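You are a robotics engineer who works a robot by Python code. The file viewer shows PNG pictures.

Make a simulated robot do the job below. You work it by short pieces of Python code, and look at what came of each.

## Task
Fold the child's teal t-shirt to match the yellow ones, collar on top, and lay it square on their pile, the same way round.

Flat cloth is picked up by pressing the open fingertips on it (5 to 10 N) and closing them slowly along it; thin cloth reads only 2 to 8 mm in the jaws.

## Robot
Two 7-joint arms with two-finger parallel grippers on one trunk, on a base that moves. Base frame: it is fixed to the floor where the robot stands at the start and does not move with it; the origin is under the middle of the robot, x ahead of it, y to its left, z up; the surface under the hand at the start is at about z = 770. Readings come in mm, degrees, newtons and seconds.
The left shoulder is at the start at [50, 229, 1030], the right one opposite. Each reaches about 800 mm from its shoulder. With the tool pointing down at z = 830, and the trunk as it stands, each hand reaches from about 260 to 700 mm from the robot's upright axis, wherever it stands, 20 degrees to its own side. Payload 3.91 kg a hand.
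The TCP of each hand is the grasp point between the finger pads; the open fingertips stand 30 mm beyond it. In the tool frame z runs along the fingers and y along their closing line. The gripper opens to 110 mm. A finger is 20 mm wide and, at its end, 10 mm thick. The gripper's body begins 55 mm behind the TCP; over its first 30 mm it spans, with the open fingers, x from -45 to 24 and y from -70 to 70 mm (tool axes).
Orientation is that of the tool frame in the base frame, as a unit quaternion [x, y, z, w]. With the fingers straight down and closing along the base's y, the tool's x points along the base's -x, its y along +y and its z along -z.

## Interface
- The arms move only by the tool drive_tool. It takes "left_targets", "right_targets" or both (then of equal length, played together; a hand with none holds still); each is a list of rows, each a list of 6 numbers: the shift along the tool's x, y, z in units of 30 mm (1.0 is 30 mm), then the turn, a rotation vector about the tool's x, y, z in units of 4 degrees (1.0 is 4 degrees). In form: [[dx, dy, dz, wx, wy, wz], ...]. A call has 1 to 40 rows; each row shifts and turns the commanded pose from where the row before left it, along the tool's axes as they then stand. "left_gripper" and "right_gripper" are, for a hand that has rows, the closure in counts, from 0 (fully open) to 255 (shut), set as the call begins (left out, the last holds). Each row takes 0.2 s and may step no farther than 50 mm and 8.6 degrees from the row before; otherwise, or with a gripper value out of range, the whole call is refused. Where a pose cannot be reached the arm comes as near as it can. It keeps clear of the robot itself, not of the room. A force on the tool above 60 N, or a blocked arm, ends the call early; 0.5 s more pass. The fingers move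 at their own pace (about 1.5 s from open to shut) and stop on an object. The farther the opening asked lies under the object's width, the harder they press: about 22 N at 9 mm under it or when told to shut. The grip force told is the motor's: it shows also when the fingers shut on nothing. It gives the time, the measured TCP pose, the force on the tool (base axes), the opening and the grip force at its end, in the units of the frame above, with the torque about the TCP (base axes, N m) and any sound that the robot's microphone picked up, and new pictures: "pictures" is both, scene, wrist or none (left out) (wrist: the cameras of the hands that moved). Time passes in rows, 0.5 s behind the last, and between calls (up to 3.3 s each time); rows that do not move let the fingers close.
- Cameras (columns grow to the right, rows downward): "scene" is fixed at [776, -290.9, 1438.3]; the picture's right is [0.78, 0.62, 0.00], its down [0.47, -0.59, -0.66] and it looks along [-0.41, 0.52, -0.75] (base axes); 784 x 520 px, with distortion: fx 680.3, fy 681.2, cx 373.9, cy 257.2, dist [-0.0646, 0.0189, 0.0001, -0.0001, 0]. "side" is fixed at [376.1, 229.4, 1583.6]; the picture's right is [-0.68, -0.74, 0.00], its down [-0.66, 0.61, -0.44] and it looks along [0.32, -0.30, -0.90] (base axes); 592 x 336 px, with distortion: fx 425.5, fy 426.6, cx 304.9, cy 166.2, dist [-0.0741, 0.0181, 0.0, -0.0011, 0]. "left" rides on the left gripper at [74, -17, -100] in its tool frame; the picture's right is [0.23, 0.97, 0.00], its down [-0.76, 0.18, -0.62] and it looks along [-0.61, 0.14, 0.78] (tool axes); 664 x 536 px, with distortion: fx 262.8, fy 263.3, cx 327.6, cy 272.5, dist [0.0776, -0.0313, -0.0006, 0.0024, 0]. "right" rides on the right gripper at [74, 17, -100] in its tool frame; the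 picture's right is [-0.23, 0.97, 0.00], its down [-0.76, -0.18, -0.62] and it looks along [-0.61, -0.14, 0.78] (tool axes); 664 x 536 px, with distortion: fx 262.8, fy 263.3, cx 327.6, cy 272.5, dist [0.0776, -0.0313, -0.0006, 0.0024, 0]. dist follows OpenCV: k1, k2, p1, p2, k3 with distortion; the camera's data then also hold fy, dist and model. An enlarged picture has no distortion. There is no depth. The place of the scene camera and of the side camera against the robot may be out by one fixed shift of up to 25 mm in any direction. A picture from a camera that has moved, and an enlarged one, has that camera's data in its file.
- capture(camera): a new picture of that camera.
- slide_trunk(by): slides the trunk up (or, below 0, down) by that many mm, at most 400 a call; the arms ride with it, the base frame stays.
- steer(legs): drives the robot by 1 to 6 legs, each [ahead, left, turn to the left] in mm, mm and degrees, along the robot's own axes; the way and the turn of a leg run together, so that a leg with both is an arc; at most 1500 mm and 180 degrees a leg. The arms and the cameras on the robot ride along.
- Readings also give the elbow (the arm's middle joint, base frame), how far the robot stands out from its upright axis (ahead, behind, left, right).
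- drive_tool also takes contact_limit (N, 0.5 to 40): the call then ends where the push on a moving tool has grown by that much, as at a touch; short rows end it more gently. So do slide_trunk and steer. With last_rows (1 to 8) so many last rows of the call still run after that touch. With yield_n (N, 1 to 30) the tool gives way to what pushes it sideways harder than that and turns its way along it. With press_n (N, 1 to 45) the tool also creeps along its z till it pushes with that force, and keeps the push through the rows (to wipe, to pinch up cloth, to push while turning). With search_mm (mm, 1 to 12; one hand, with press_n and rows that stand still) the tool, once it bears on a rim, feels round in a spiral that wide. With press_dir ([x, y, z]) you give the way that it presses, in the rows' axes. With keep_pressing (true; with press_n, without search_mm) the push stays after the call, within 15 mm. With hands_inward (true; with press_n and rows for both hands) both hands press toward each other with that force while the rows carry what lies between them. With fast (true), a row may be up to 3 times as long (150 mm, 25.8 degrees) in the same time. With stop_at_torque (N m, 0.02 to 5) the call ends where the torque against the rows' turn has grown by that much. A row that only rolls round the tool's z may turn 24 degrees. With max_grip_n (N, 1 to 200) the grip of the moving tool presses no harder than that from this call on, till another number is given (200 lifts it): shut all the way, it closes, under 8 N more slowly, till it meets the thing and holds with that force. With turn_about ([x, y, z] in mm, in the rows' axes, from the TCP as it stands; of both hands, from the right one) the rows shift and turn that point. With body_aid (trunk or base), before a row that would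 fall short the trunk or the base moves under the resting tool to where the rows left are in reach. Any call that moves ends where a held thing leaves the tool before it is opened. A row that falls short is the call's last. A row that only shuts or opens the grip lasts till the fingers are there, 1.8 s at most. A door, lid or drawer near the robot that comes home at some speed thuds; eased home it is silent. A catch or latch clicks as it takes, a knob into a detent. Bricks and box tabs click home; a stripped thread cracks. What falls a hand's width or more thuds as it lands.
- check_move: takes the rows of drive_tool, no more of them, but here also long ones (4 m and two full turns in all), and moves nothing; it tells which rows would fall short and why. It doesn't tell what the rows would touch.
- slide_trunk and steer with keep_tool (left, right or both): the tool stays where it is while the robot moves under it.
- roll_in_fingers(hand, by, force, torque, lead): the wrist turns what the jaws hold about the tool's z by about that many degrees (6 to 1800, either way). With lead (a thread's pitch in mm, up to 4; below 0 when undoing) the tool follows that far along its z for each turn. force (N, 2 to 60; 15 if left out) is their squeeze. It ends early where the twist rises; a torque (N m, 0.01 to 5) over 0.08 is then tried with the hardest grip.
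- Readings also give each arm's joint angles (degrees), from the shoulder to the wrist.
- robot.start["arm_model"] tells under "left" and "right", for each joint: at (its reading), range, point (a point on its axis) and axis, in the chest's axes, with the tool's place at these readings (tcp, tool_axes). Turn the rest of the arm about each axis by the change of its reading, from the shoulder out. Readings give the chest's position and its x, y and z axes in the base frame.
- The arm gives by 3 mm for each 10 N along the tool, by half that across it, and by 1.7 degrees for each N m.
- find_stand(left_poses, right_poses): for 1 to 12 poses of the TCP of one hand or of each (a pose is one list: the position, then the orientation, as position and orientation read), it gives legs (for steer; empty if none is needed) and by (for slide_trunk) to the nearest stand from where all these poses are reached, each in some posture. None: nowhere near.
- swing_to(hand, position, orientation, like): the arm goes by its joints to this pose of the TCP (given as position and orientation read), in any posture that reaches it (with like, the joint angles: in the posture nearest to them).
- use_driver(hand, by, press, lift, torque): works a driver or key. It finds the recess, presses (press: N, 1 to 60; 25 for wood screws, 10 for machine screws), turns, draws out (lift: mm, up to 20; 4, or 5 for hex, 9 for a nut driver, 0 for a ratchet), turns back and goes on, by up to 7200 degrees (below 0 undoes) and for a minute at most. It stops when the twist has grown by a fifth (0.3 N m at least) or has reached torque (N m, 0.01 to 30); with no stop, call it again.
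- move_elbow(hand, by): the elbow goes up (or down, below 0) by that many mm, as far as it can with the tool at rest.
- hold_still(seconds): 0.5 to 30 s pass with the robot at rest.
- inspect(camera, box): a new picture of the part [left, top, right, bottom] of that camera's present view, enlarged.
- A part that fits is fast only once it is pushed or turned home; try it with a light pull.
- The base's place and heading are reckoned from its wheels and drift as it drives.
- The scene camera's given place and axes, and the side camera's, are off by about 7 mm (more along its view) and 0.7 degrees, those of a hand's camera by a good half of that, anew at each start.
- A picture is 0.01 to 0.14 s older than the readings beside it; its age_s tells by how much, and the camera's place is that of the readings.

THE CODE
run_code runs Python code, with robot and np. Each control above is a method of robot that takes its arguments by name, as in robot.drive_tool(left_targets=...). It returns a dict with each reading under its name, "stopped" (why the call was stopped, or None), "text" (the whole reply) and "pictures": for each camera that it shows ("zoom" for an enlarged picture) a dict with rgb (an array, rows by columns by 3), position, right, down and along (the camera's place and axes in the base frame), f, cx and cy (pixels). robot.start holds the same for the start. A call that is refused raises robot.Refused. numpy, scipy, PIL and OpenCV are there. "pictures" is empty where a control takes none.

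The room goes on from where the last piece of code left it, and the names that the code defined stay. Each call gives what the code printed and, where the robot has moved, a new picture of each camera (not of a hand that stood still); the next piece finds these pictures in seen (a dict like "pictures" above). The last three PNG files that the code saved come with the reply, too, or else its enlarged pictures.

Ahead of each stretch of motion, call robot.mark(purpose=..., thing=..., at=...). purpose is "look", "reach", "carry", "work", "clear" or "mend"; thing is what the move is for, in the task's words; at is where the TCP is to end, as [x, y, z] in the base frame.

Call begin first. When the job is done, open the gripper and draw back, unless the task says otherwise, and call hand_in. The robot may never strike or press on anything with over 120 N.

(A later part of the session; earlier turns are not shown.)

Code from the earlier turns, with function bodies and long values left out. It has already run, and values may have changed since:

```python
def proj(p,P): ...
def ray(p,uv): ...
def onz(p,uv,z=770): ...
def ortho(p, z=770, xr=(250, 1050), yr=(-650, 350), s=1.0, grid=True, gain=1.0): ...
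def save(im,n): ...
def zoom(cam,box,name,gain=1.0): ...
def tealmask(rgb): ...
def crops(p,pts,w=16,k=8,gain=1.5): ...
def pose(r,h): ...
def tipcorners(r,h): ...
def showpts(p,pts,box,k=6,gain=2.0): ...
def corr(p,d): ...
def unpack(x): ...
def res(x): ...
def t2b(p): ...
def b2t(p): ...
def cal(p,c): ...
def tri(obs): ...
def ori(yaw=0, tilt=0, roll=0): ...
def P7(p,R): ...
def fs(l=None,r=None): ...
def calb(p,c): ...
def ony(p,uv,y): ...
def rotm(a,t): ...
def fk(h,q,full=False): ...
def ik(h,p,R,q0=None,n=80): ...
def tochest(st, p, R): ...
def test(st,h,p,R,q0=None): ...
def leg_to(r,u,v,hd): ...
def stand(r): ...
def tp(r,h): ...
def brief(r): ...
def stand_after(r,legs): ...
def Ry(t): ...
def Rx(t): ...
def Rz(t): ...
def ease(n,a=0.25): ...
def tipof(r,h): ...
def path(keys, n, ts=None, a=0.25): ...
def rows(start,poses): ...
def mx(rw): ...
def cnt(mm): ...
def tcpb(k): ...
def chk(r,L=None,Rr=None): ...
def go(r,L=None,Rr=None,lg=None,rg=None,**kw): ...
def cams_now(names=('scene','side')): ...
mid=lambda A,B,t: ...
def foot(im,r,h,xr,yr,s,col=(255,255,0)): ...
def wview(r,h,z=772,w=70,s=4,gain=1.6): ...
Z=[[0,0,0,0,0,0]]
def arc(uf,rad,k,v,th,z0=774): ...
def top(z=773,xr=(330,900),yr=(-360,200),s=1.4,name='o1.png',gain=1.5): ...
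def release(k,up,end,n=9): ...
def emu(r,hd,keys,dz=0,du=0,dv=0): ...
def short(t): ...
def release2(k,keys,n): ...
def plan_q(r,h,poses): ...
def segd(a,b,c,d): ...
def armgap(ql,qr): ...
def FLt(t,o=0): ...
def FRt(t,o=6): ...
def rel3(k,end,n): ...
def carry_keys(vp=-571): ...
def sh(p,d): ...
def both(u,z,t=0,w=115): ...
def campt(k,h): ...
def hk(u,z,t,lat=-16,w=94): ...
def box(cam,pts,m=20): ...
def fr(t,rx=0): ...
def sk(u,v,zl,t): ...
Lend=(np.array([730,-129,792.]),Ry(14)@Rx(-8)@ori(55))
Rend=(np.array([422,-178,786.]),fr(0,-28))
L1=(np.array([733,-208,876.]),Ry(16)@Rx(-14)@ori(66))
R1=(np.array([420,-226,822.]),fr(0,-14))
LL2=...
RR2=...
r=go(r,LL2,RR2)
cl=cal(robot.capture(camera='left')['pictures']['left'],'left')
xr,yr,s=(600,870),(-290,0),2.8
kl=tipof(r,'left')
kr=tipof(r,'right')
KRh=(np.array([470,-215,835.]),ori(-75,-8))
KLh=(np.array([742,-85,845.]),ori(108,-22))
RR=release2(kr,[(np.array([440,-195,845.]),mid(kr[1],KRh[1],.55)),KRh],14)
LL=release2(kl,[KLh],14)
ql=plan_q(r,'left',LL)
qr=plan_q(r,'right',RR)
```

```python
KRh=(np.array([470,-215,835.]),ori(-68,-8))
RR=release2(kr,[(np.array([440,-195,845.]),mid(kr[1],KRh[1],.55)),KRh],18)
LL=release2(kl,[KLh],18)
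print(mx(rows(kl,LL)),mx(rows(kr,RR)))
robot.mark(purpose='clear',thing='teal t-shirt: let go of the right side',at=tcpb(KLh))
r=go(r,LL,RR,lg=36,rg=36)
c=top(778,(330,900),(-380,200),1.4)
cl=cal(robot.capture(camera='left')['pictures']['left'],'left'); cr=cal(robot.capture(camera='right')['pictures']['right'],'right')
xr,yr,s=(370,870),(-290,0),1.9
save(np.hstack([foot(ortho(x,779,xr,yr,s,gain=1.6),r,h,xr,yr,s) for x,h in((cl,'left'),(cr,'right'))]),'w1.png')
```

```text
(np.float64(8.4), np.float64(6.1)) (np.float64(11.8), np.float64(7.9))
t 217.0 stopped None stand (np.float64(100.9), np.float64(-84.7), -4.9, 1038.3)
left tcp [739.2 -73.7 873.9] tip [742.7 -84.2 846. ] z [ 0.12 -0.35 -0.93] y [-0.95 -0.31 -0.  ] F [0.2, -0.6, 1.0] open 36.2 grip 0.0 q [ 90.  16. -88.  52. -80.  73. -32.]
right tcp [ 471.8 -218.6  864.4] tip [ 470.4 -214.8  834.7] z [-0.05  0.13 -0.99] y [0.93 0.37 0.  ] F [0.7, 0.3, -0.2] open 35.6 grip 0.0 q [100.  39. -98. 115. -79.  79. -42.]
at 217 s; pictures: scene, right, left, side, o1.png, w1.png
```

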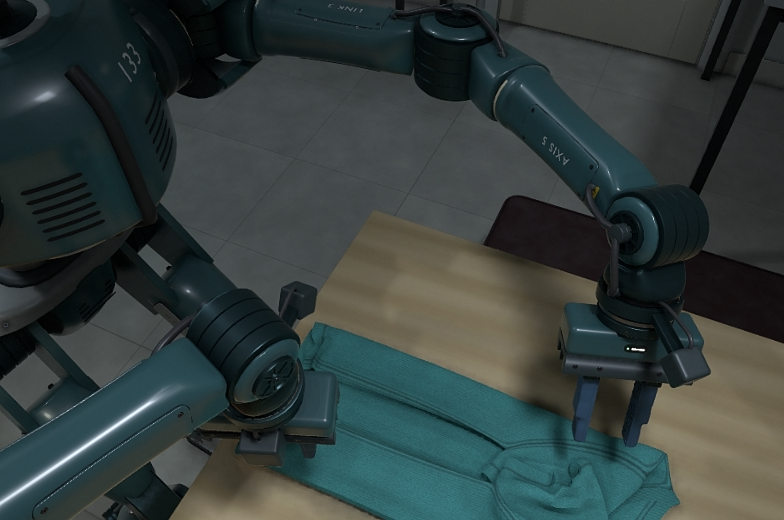

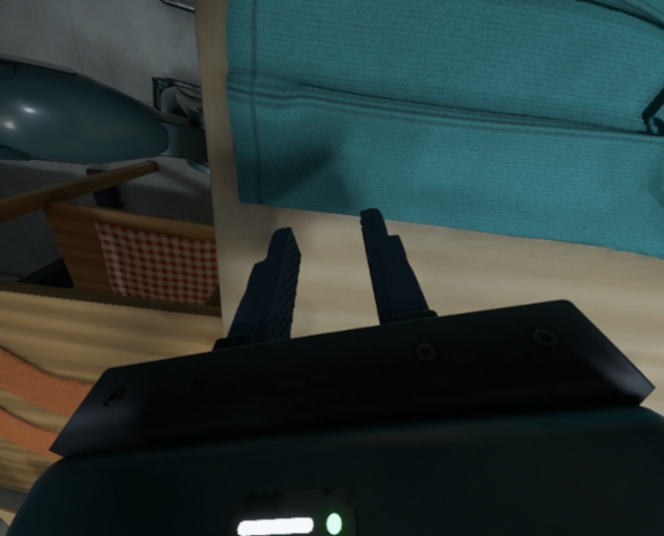

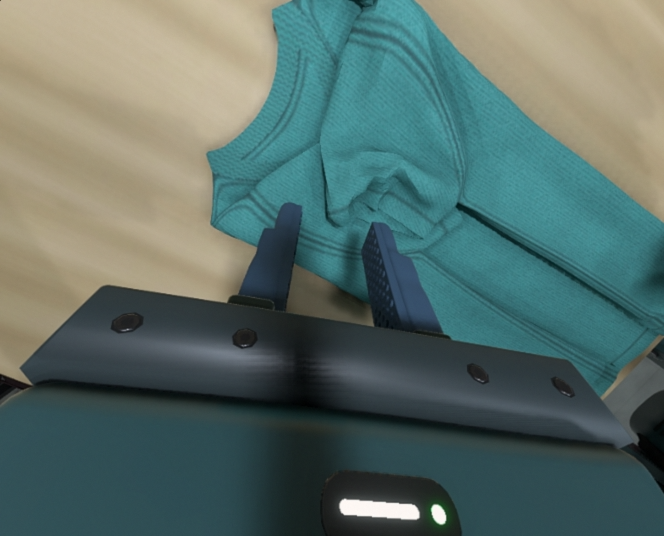

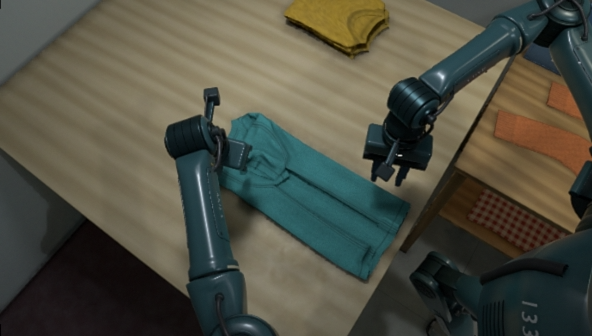

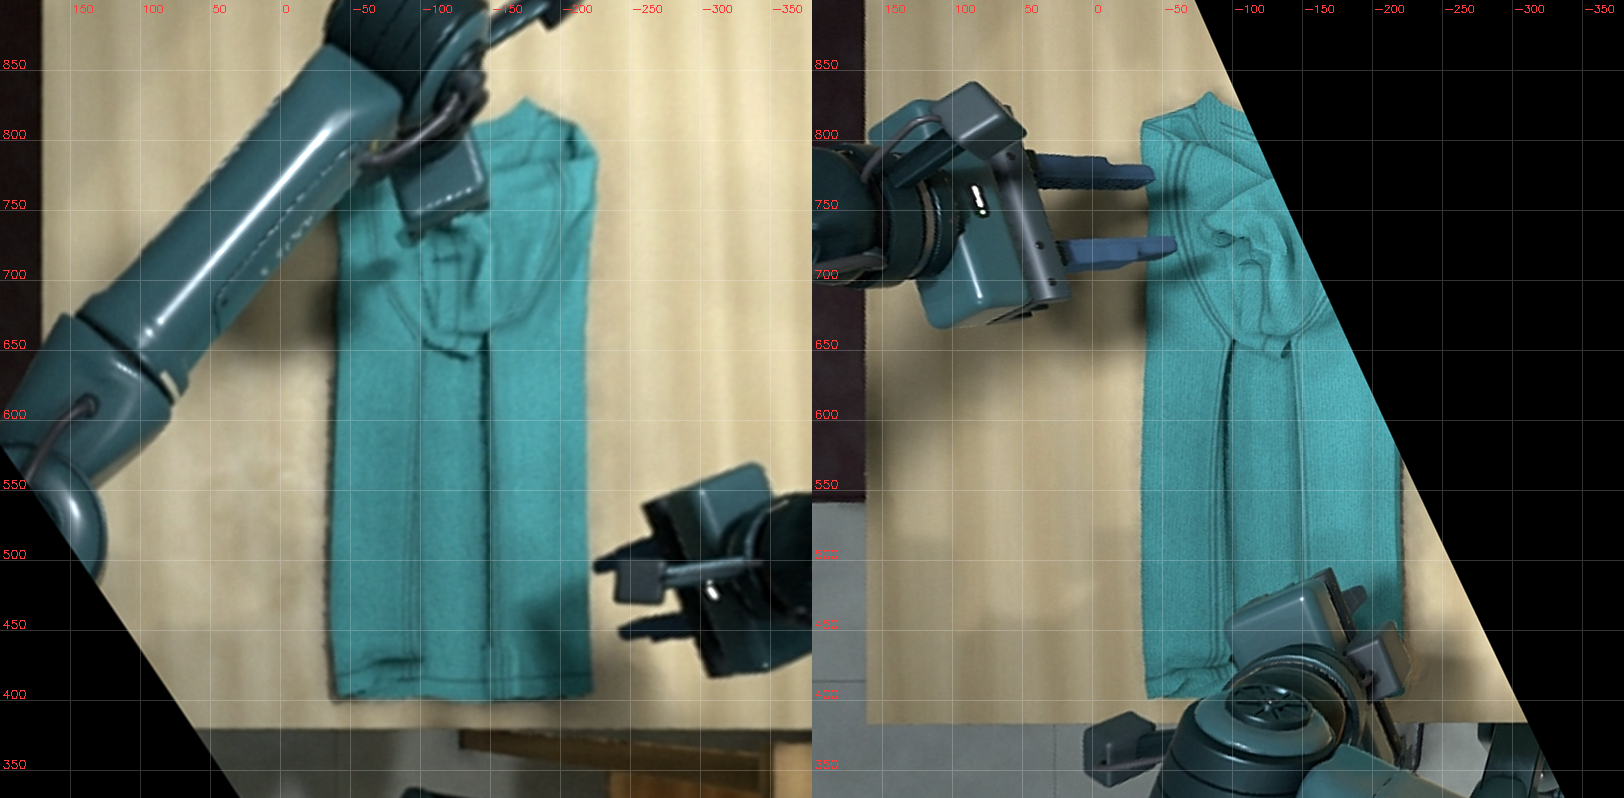

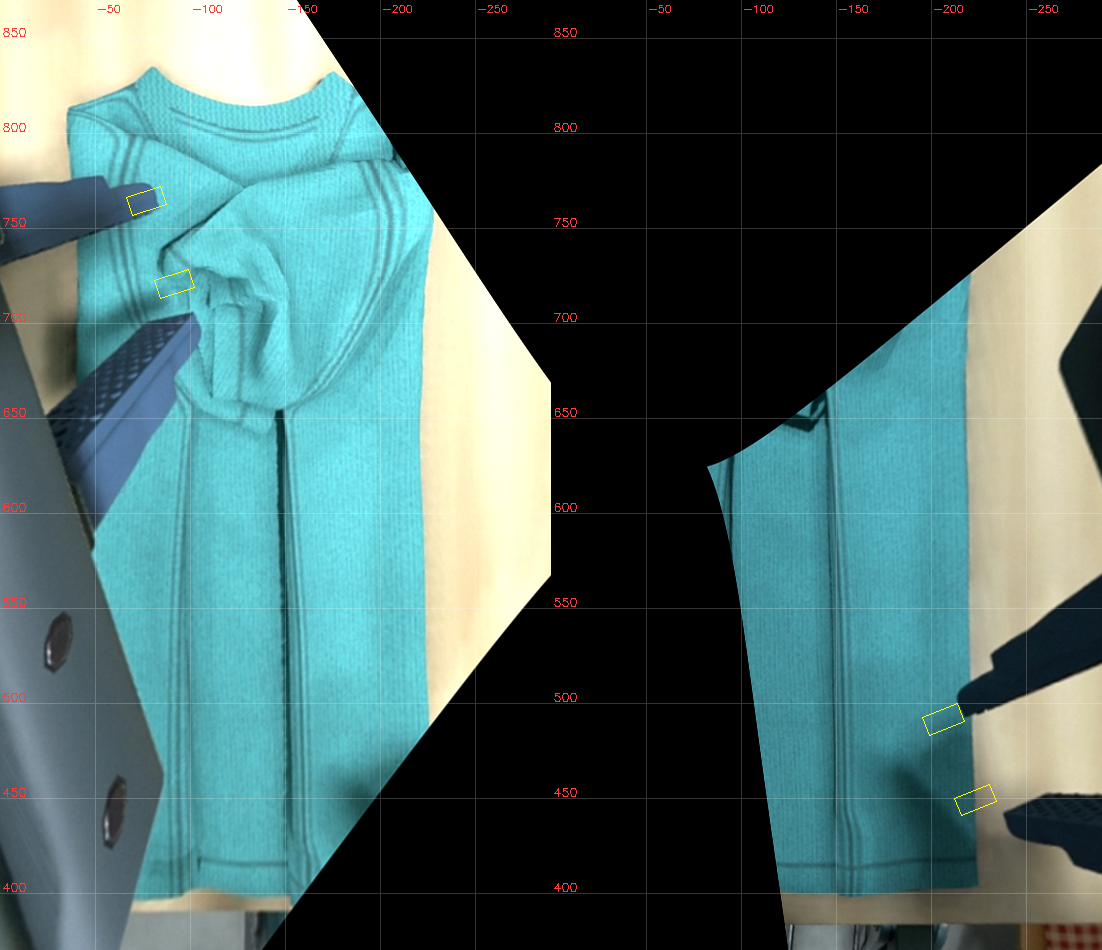

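```python
kl=tipof(r,'left'); kr=tipof(r,'right')
for yw,t in ((110,-25),(118,-25),(125,-25),(125,-29),(132,-25)):
    a=(np.array([803,-52,777.]),ori(yw,t)); b=(np.array([797,-206,777.]),ori(-yw,t))
    ea=plan_q(r,'left',path([kl,a],10))[-1]; eb=plan_q(r,'right',path([kr,b],14))[-1]
    print(yw,t,round(float(ea[1]),1),round(float(eb[1]),1),np.round(ea[0]),np.round(eb[0]),round(float(np.linalg.norm(campt(a,'left')-campt(b,'right')))))
for ue in (440,490):
  for t in (0,12,22,32):
    a=(np.array([ue,-52,800.]),Ry(t)@ori(90,-20)); b=(np.array([ue,-206,800.]),Ry(t)@ori(-90,-20))
    print(ue,t,short(chk(r,path([kl,(np.array([600,-40,900.]),mid(kl[1],a[1],.5)),a],14),path([kr,(np.array([520,-225,880.]),mid(kr[1],b[1],.5)),b],14))))
```

```text
110 -25 1.6 19.7 [ 84.   1. -84.  12. -76.  71. -59.] [ 84.  -1. -90.  12. -69.  69. -66.] 125
118 -25 0.3 11.2 [ 83.   8. -86.  28. -79.  66. -42.] [ 84.  -2. -90.  12. -70.  68. -58.] 132
125 -25 0.1 4.3 [ 84.  11. -89.  35. -82.  63. -29.] [ 84.  -2. -91.  12. -72.  66. -50.] 139
125 -29 0.1 0.2 [ 82.  15. -88.  41. -82.  59. -28.] [ 83.   2. -89.  18. -71.  64. -50.] 157
132 -25 0.1 0.3 [ 84.  13. -91.  40. -85.  60. -18.] [ 84.   1. -92.  20. -74.  64. -38.] 145
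440 0 every row is in reach
440 12 every row is in reach
440 22 every row is in reach
440 32 left hand would fall short: row 12, 13, 14 (row 12: joint 4 at its end (1 is at the shoulder); short by 19.0 mm and 1.0 degrees; the last pose is in reach with the trunk moved by 50.0 mm)
right hand would fall short: row 13, 14 (row 13: joint 4 at its end (1 is at the shoulder); short by 12.0 mm and 1.0 degrees; the last pose is
490 0 every row is in reach
490 12 every row is in reach
490 22 every row is in reach
490 32 every row is in reach
at 217 s; pictures: scene, side
```

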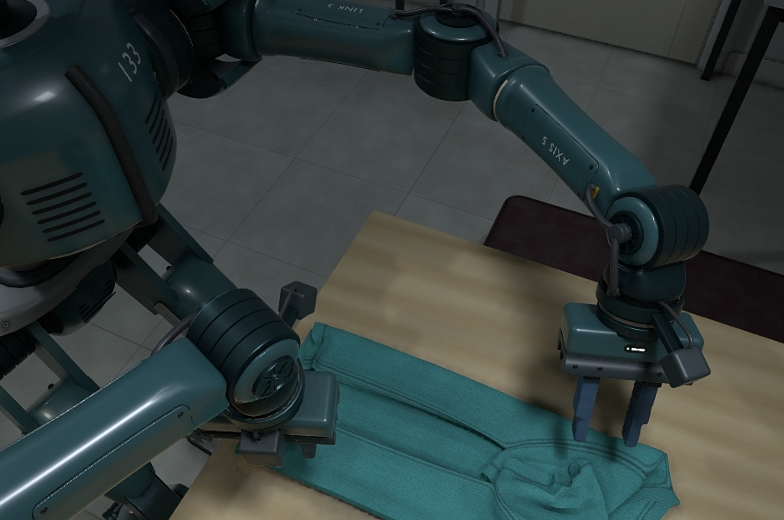

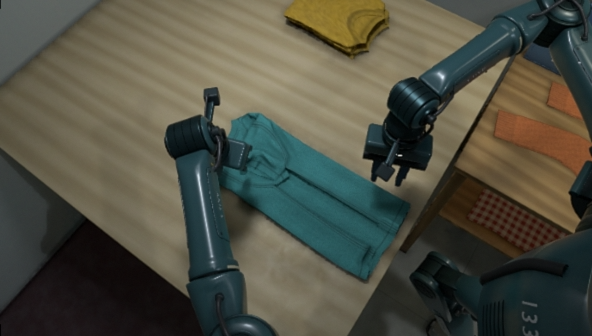

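```python
zoom('scene',[470,420,630,520],'z1.png',1.8)
zoom('left',[290,110,490,270],'z2.png',1.4)
```

```text
at 217 s; pictures: z1.png, z2.png
```

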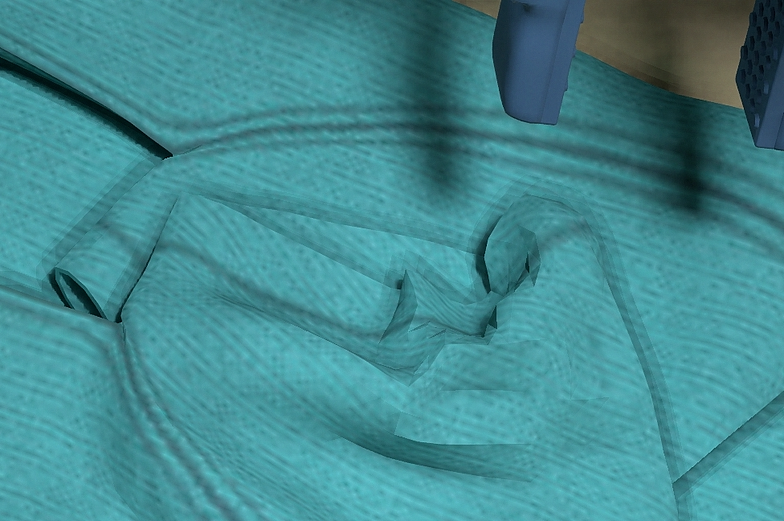

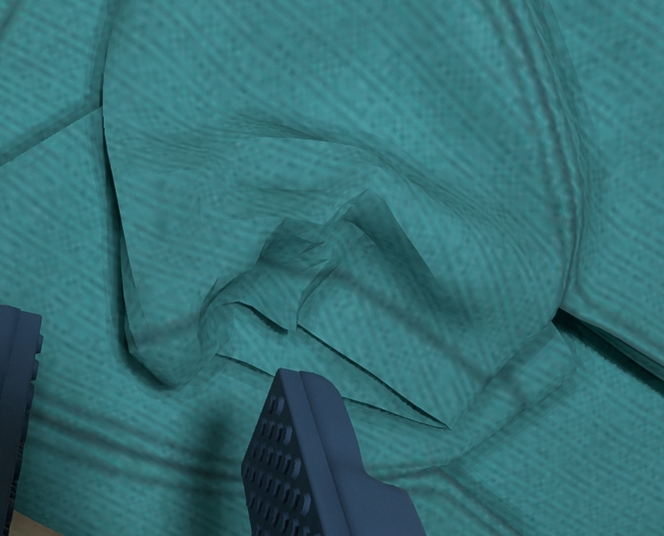

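```python
kl=tipof(r,'left'); kr=tipof(r,'right')
KLh=(np.array([792,-52,822.]),ori(118,-26)); KRh=(np.array([786,-206,822.]),ori(-130,-27))
O1=ori(106,-20)
S0=(np.array([718,-160,790.]),O1); S1=(np.array([710,-80,789.]),O1)
LL=path([kl,(np.array([728,-145,828.]),O1),(np.array([720,-168,803.]),O1),S0],9,a=.2)+path([S0,S1],8,a=.05)+path([S1,(np.array([722,-62,810.]),O1),KLh],9,a=.25)
RR=path([kr,(np.array([560,-265,860.]),mid(kr[1],KRh[1],.35)),(np.array([720,-255,855.]),mid(kr[1],KRh[1],.8)),KRh],22,a=.35); RR=[kr]*4+RR
print(len(LL),len(RR),mx(rows(kl,LL)),mx(rows(kr,RR)),short(chk(r,LL,RR)))
ql=plan_q(r,'left',LL); qr=plan_q(r,'right',RR); print([armgap(a[0],b[0]) for a,b in zip(ql,qr)])
print([round(float(np.linalg.norm(campt(a,'left')-campt(b,'right')))) for a,b in zip(LL,RR)]); print(np.round(qr[-1][0]),np.round(ql[-1][0]))
```

```text
26 26 (np.float64(17.4), np.float64(2.8)) (np.float64(25.4), np.float64(5.1)) every row is in reach
[301, 292, 283, 274, 266, 256, 246, 241, 236, 233, 231, 227, 220, 214, 211, 211, 212, 209, 210, 207, 200, 192, 185, 180, 177, 176]
[310, 306, 301, 298, 294, 286, 276, 263, 248, 231, 213, 194, 176, 160, 149, 144, 145, 145, 149, 149, 147, 145, 144, 144, 144, 145]
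[ 89.  10. -94.  37. -73.  63. -32.] [ 87.  14. -87.  40. -79.  67. -34.]
at 217 s; pictures: scene, side
```

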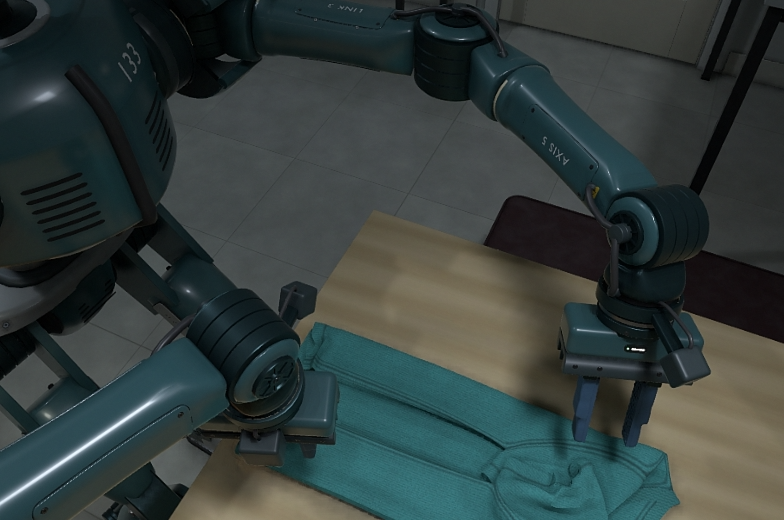

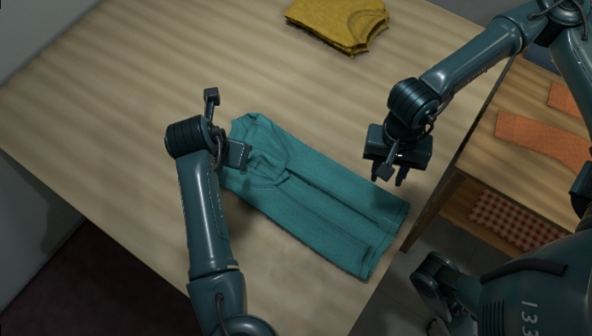

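```python
robot.mark(purpose='reach',thing='teal t-shirt: smooth the cuff, then both shoulders',at=tcpb(KLh))
r=go(r,LL,RR)
save(np.hstack([wview(r,'left',777,75,4.6),wview(r,'right',777,75,4.6)]),'w1.png')
c=top(778,(330,900),(-380,200),1.4)
```

```text
t 222.4 stopped None stand (np.float64(100.9), np.float64(-84.7), -4.9, 1035.3)
left tcp [784.4 -40.6 847.4] tip [790.3 -52.3 820.4] z [ 0.2  -0.39 -0.9 ] y [-0.88 -0.47  0.01] F [-0.1, -0.8, -0.7] open 36.2 grip 0.0 q [ 87.  14. -86.  39. -80.  68. -35.]
right tcp [ 776.5 -214.8  847.1] tip [ 785.2 -204.3  820.3] z [ 0.29  0.35 -0.89] y [ 0.77 -0.64 -0.  ] F [-0.9, -0.6, -0.7] open 35.6 grip 0.0 q [ 89.   8. -94.  34. -73.  64. -33.]
at 222 s; pictures: scene, right, left, side, w1.png, o1.png
```

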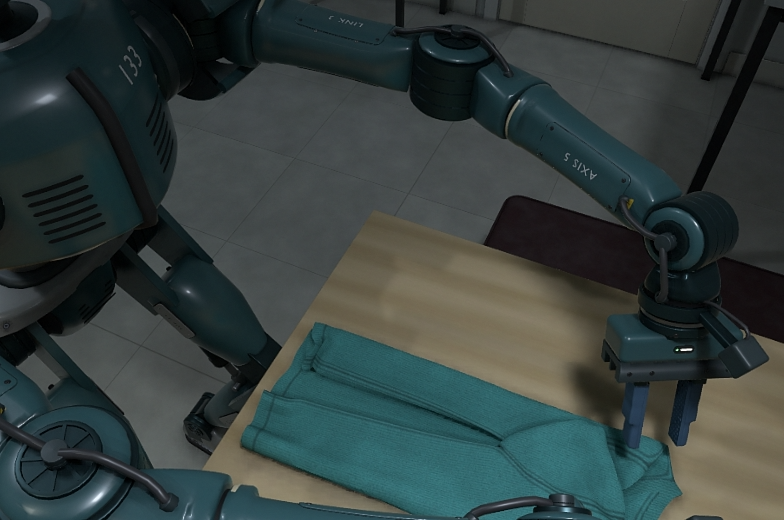

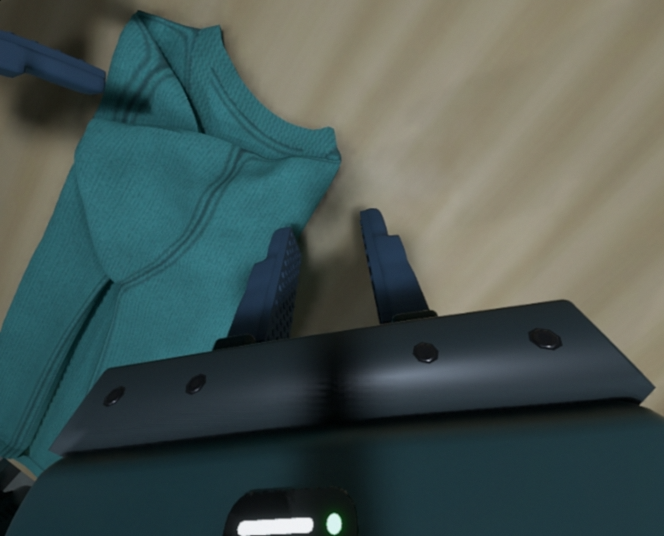

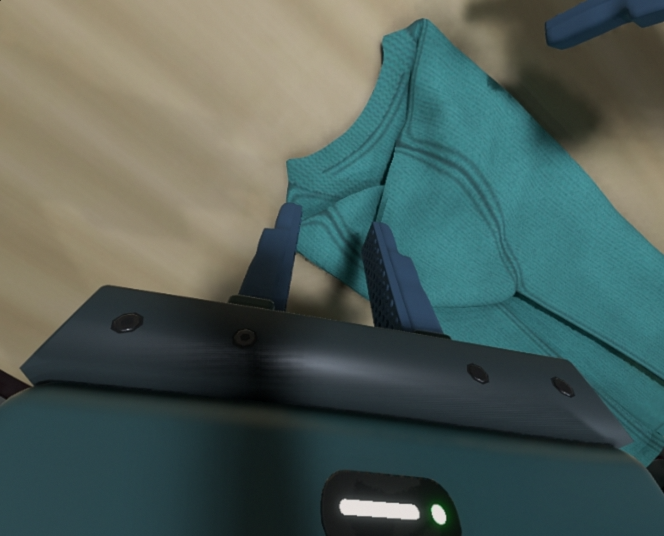

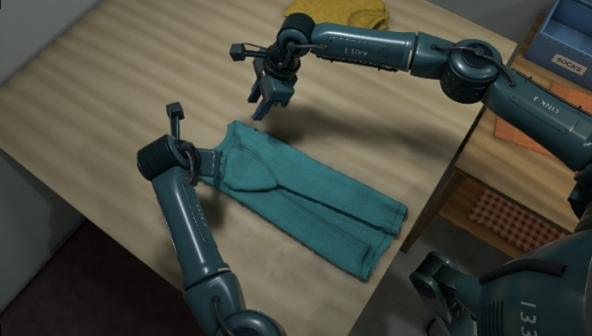

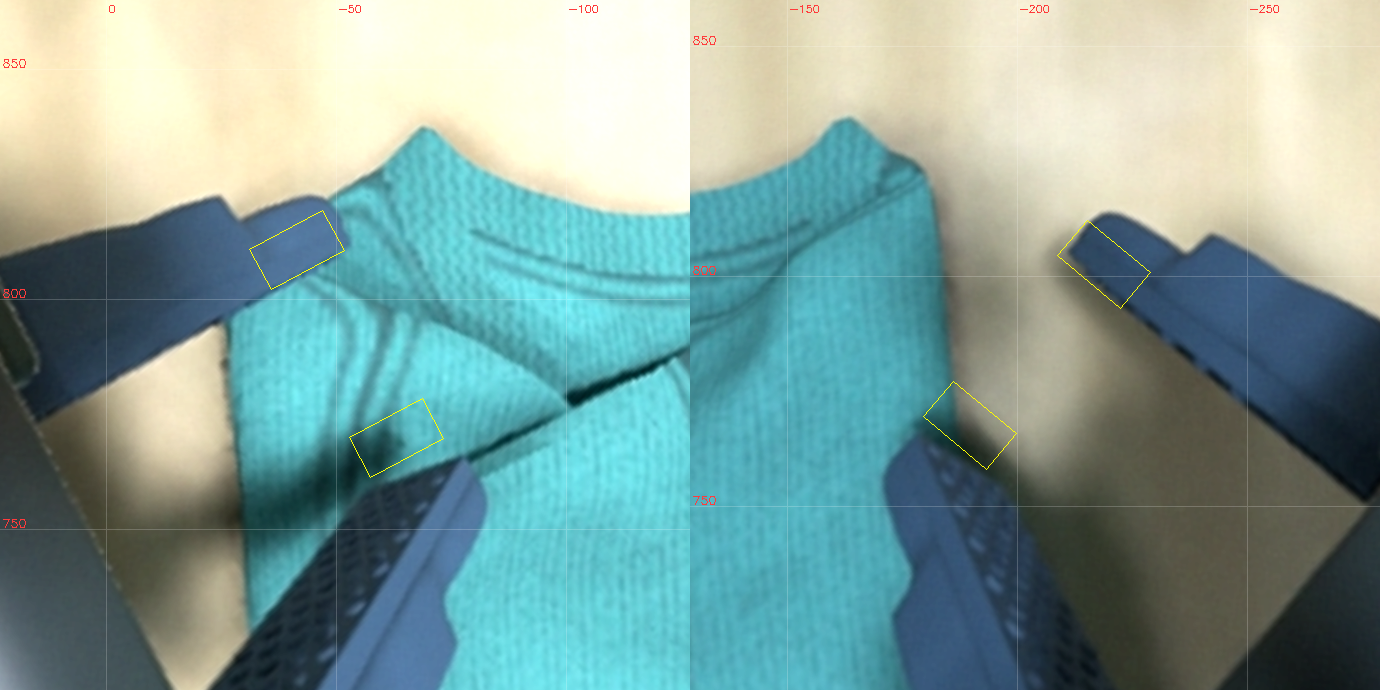

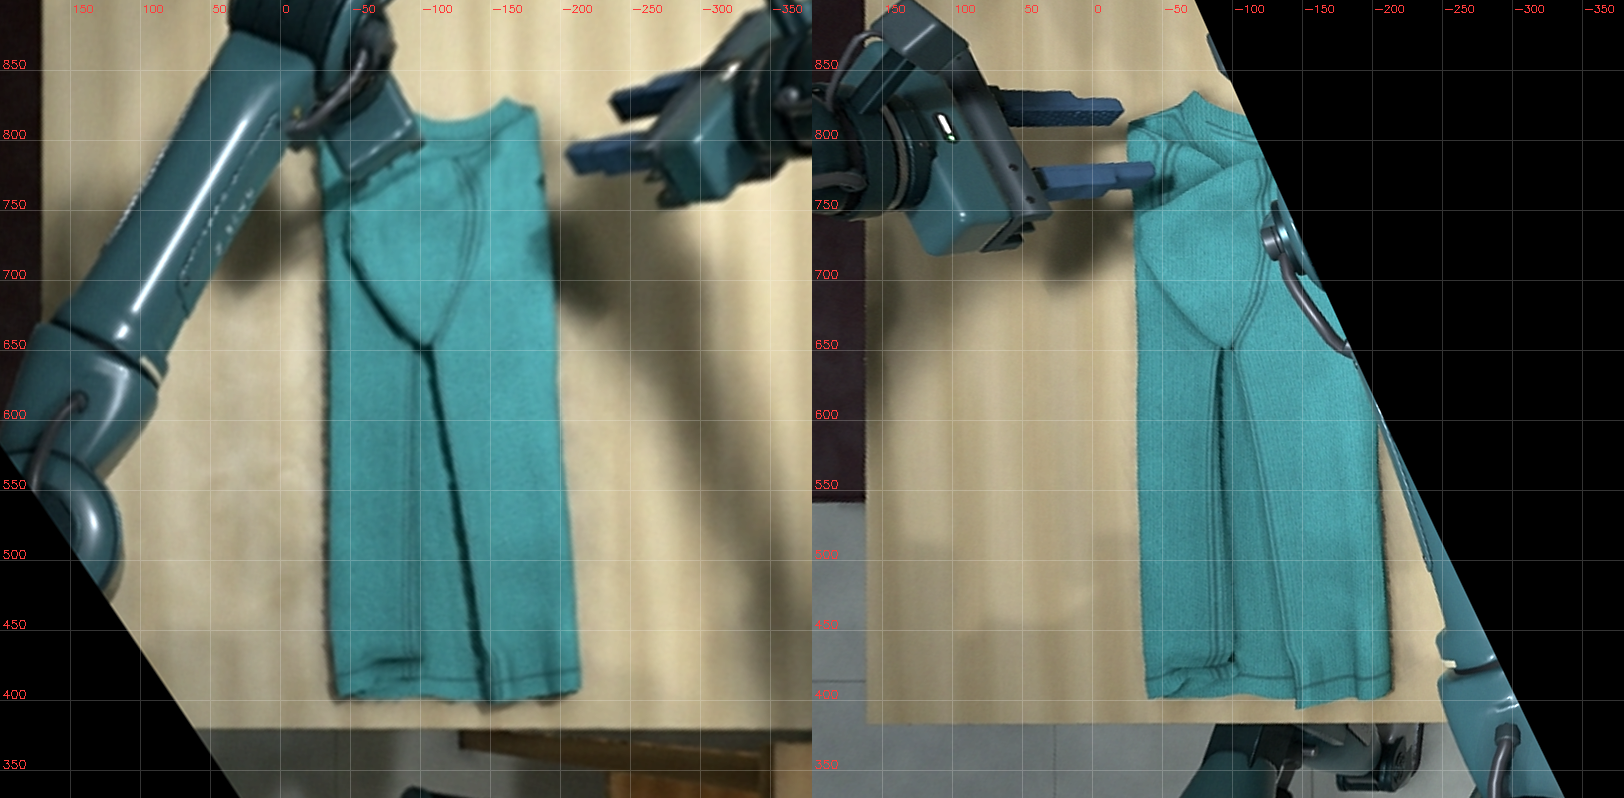

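```python
zoom('scene',[440,370,690,520],'z1.png',1.8)
cl=cal(robot.capture(camera='left')['pictures']['left'],'left'); cr=cal(robot.capture(camera='right')['pictures']['right'],'right')
xr,yr,s=(600,860),(-240,10),2.8
save(np.hstack([ortho(x,782,xr,yr,s,gain=1.6) for x,h in((cl,'left'),(cr,'right'))]),'w1.png')
zoom('side',[200,105,340,235],'z2.png',1.5)
```

```text
at 222 s; pictures: z1.png, w1.png, z2.png
```

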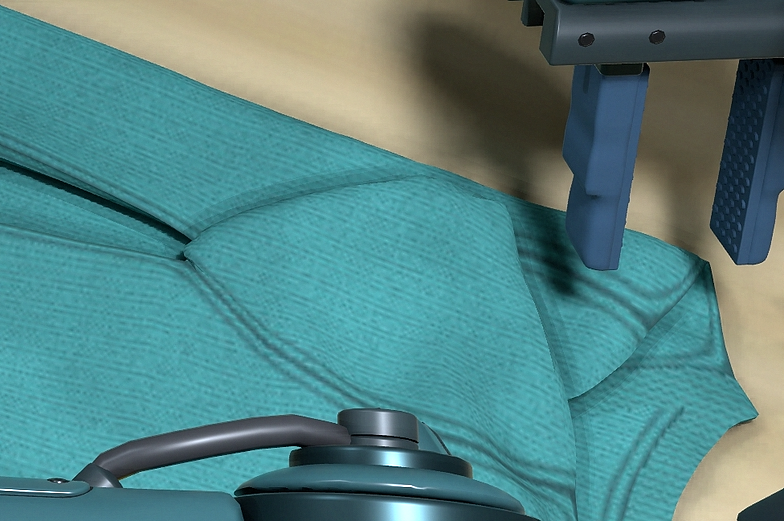

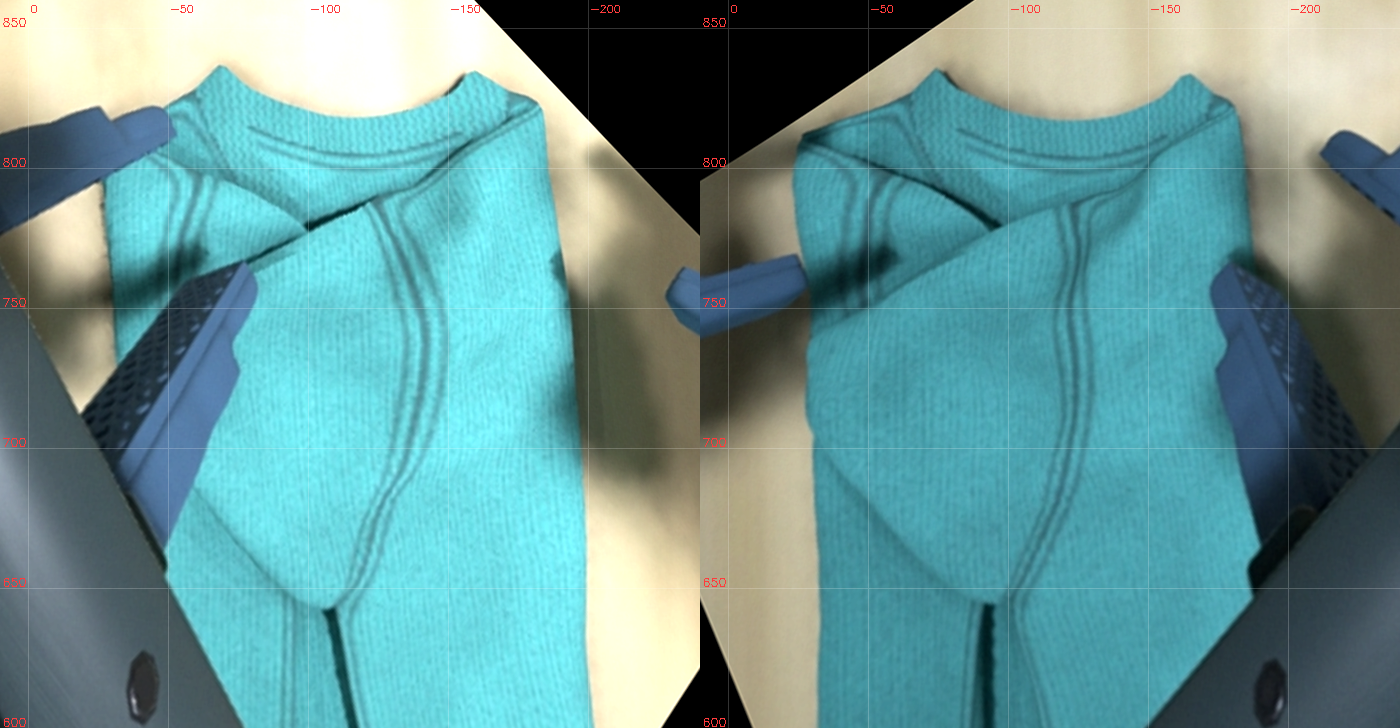

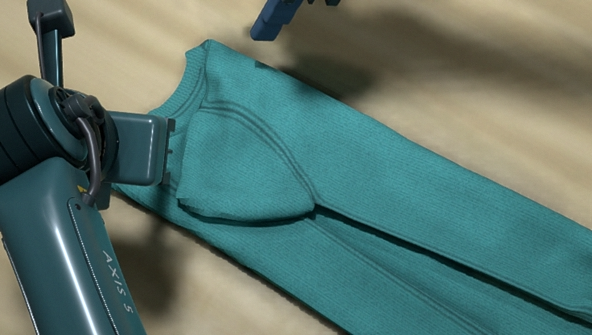

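```python
kl=tipof(r,'left'); kr=tipof(r,'right')
KLa=(np.array([785,35,838.]),ori(116,-26)); KRp=(np.array([718,-73,792.]),ori(-135,-17))
LL=path([kl,KLa],7); LL+=[LL[-1]]*4
RR=path([kr,(np.array([742,-125,830.]),mid(kr[1],KRp[1],.6)),(np.array([720,-78,812.]),KRp[1]),KRp],11)
print(mx(rows(kl,LL)),mx(rows(kr,RR)),short(chk(r,LL,RR)))
ql=plan_q(r,'left',LL); qr=plan_q(r,'right',RR); print([armgap(a[0],b[0]) for a,b in zip(ql,qr)])
def boxpts(k,h):
    p,R=k; t=np.array(p)-30*R[:,2]
    P=[t+R@[x,y,z] for x in(-45,-10,24) for y in np.linspace(-78,78,7) for z in(-55,-85,-115)]
    P+=[t+R@[0,y,z] for y in(-25,25) for z in(30,0,-30)]
    c=campt(k,h); P+=[c+R@[x,y,z] for x in(-16,16) for y in(-16,16) for z in(-16,16)]+[t+R@[50,0,-110]]
    return np.array(P)
def gap(a,b):
    A=boxpts(a,'left');B=boxpts(b,'right'); return round(float(np.min(np.linalg.norm(A[:,None]-B[None],axis=2))))
print([gap(a,b) for a,b in zip(LL,RR)], np.round(qr[-1][0]))
```

```text
(np.float64(17.0), np.float64(0.4)) (np.float64(22.9), np.float64(1.6)) every row is in reach
[176, 180, 181, 181, 181, 179, 166, 153, 148, 149, 150]
[91, 93, 92, 90, 88, 84, 71, 61, 59, 61, 62] [  92.   -3. -102.   46.  -79.   65.   -2.]
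at 222 s; pictures: scene, side
```

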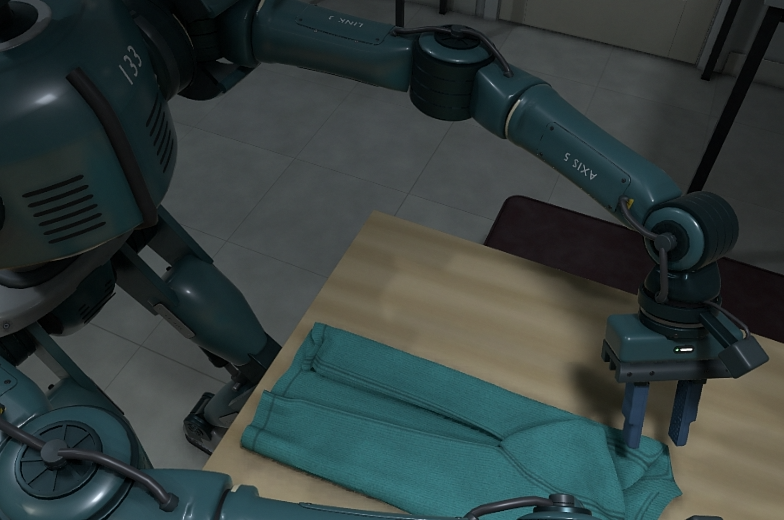

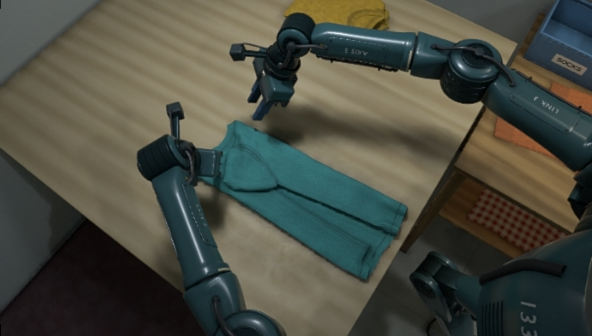

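```python
robot.mark(purpose='mend',thing='teal t-shirt: right sleeve drawn too far in',at=tcpb(KRp))
r=go(r,LL,RR,rg=31)
r=robot.drive_tool(right_targets=Z*5,press_n=7); brief(r)
save(wview(r,'right',784,60,5),'w1.png')
zoom('left',[180,0,600,300],'z1.png',1.5)
```

```text
t 224.9 stopped None stand (np.float64(100.9), np.float64(-84.7), -4.9, 1035.3)
left tcp [780.6  47.4 865.9] tip [786.5  35.6 839. ] z [ 0.2  -0.39 -0.9 ] y [-0.9  -0.44 -0.  ] F [0.0, 0.1, -0.1] open 36.2 grip 0.1 q [ 88.  27. -84.  48. -78.  72. -40.]
right tcp [712.6 -80.2 822.1] tip [718.9 -73.8 793.5] z [ 0.21  0.21 -0.95] y [ 0.71 -0.71 -0.  ] F [0.1, 0.2, 0.5] open 30.2 grip 0.1 q [  91.   -4. -102.   44.  -80.   66.   -3.]
t 226.4 stopped None stand (np.float64(100.9), np.float64(-84.7), -4.9, 1035.4)
left tcp [780.3  47.2 866.1] tip [786.3  35.4 839.2] z [ 0.2  -0.39 -0.9 ] y [-0.9  -0.44 -0.  ] F [-0.5, -0.4, 0.1] open 36.2 grip 0.1 q [ 88.  27. -84.  48. -78.  72. -40.]
right tcp [715.9 -76.9 809.8] tip [722.2 -70.6 781.2] z [ 0.21  0.21 -0.95] y [ 0.71 -0.71 -0.  ] F [0.5, -0.7, 3.2] open 30.2 grip 0.0 q [  90.   -6. -102.   41.  -80.   65.   -4.]
at 227 s; pictures: scene, right, left, side, w1.png, z1.png
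```

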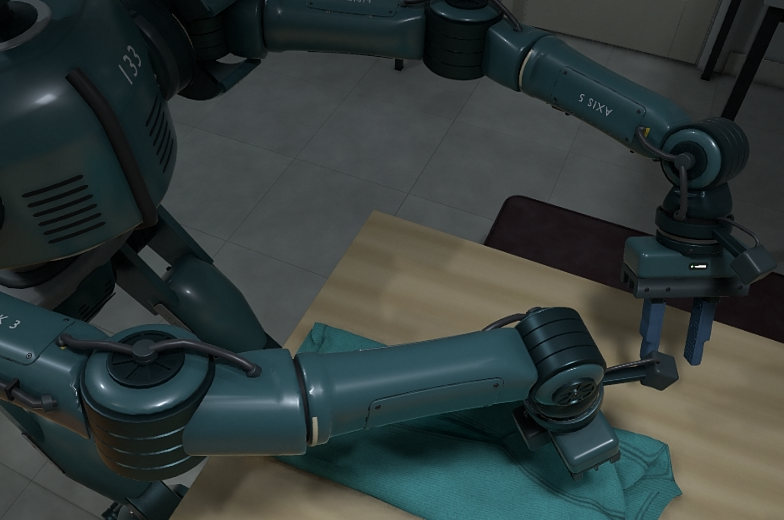

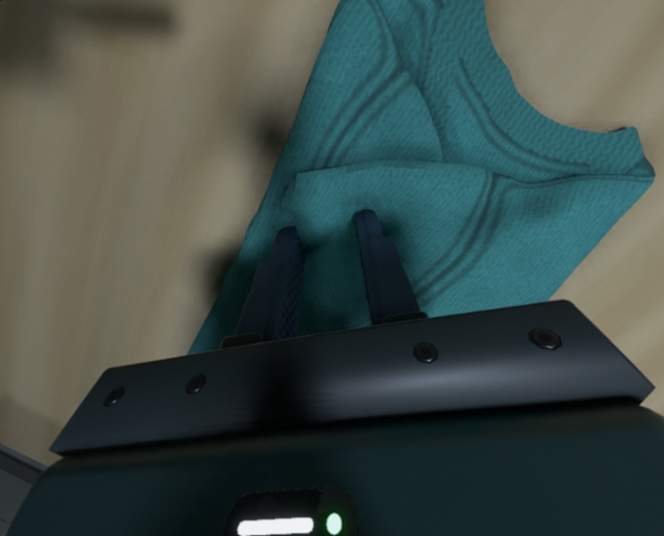

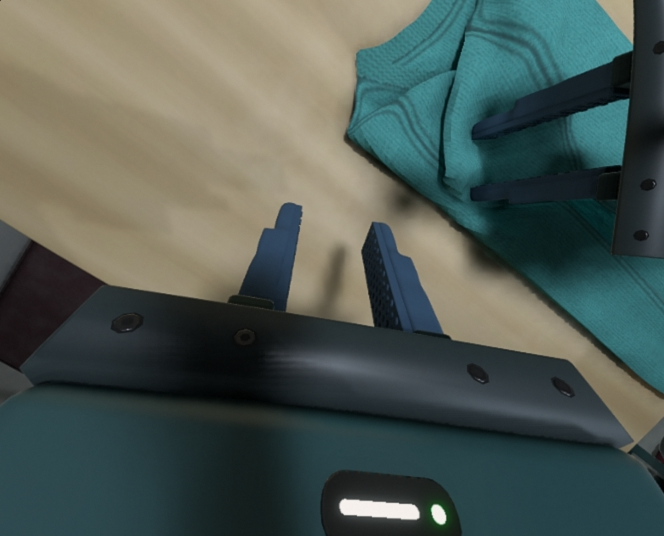

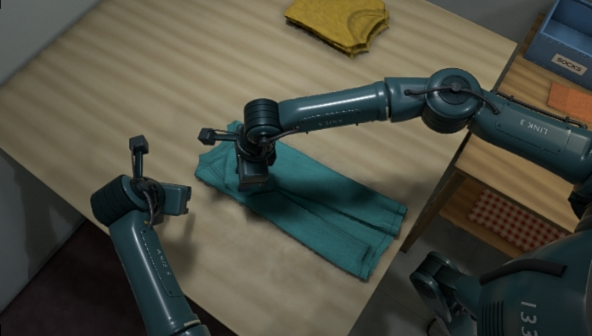

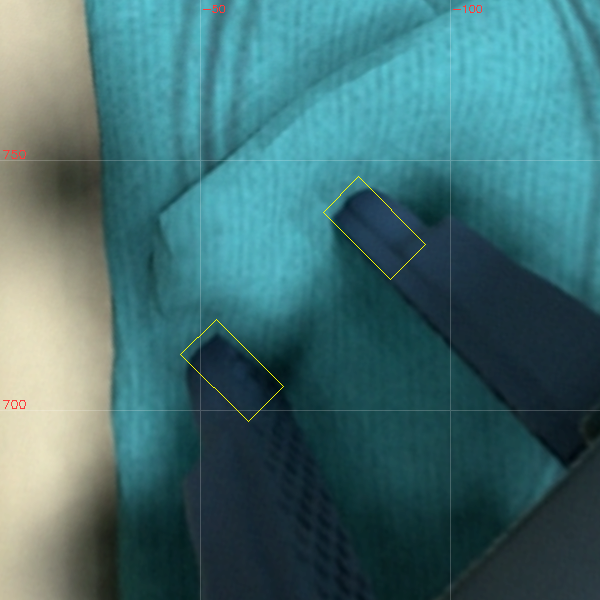

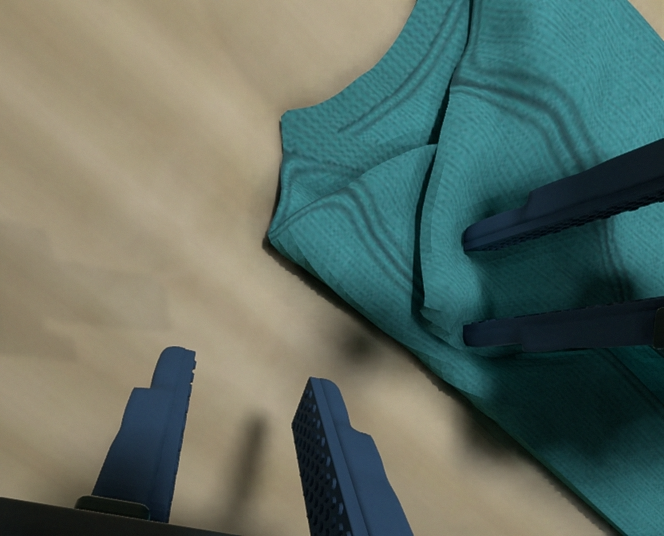

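```python
r=robot.drive_tool(right_targets=Z*6,right_gripper=255,press_n=7,max_grip_n=22); brief(r)
zoom('left',[180,0,600,300],'z1.png',1.5)
kr=tipof(r,'right')
O=ori(-138,-19)
RR=path([kr,(kr[0]+[3,-8,22],kr[1]),(np.array([731,-110,838.]),O)],6)
print(short(chk(r,None,RR)))
r=go(r,None,RR)
zoom('left',[180,0,600,300],'z2.png',1.5)
```

```text
t 229.1 stopped None stand (np.float64(100.9), np.float64(-84.7), -4.9, 1035.3)
left tcp [780.1  47.3 866.2] tip [786.1  35.5 839.3] z [ 0.2  -0.39 -0.9 ] y [-0.9  -0.44 -0.  ] F [-0.2, 0.6, -0.4] open 36.2 grip 0.1 q [ 88.  27. -84.  48. -78.  72. -40.]
right tcp [716.1 -74.5 809.4] tip [722.2 -68.2 780.7] z [ 0.2   0.21 -0.96] y [ 0.71 -0.71 -0.  ] F [-1.2, -0.2, 6.4] open 4.3 grip 21.6 q [  89.   -6. -102.   39.  -80.   65.   -5.]
every row is in reach
t 231.6 stopped None stand (np.float64(100.9), np.float64(-84.7), -4.9, 1035.3)
left tcp [780.6  47.3 866. ] tip [786.5  35.5 839.1] z [ 0.2  -0.39 -0.9 ] y [-0.9  -0.44 -0.  ] F [0.0, -0.9, -0.6] open 36.2 grip 0.1 q [ 88.  27. -84.  48. -78.  72. -40.]
right tcp [ 724.  -118.5  862. ] tip [ 731.3 -112.1  833.6] z [ 0.24  0.21 -0.95] y [ 0.67 -0.74  0.  ] F [-0.3, 0.2, -0.2] open 3.9 grip 21.8 q [  95.    2. -100.   48.  -79.   67.   -2.]
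at 232 s; pictures: scene, right, side, z1.png, z2.png
```

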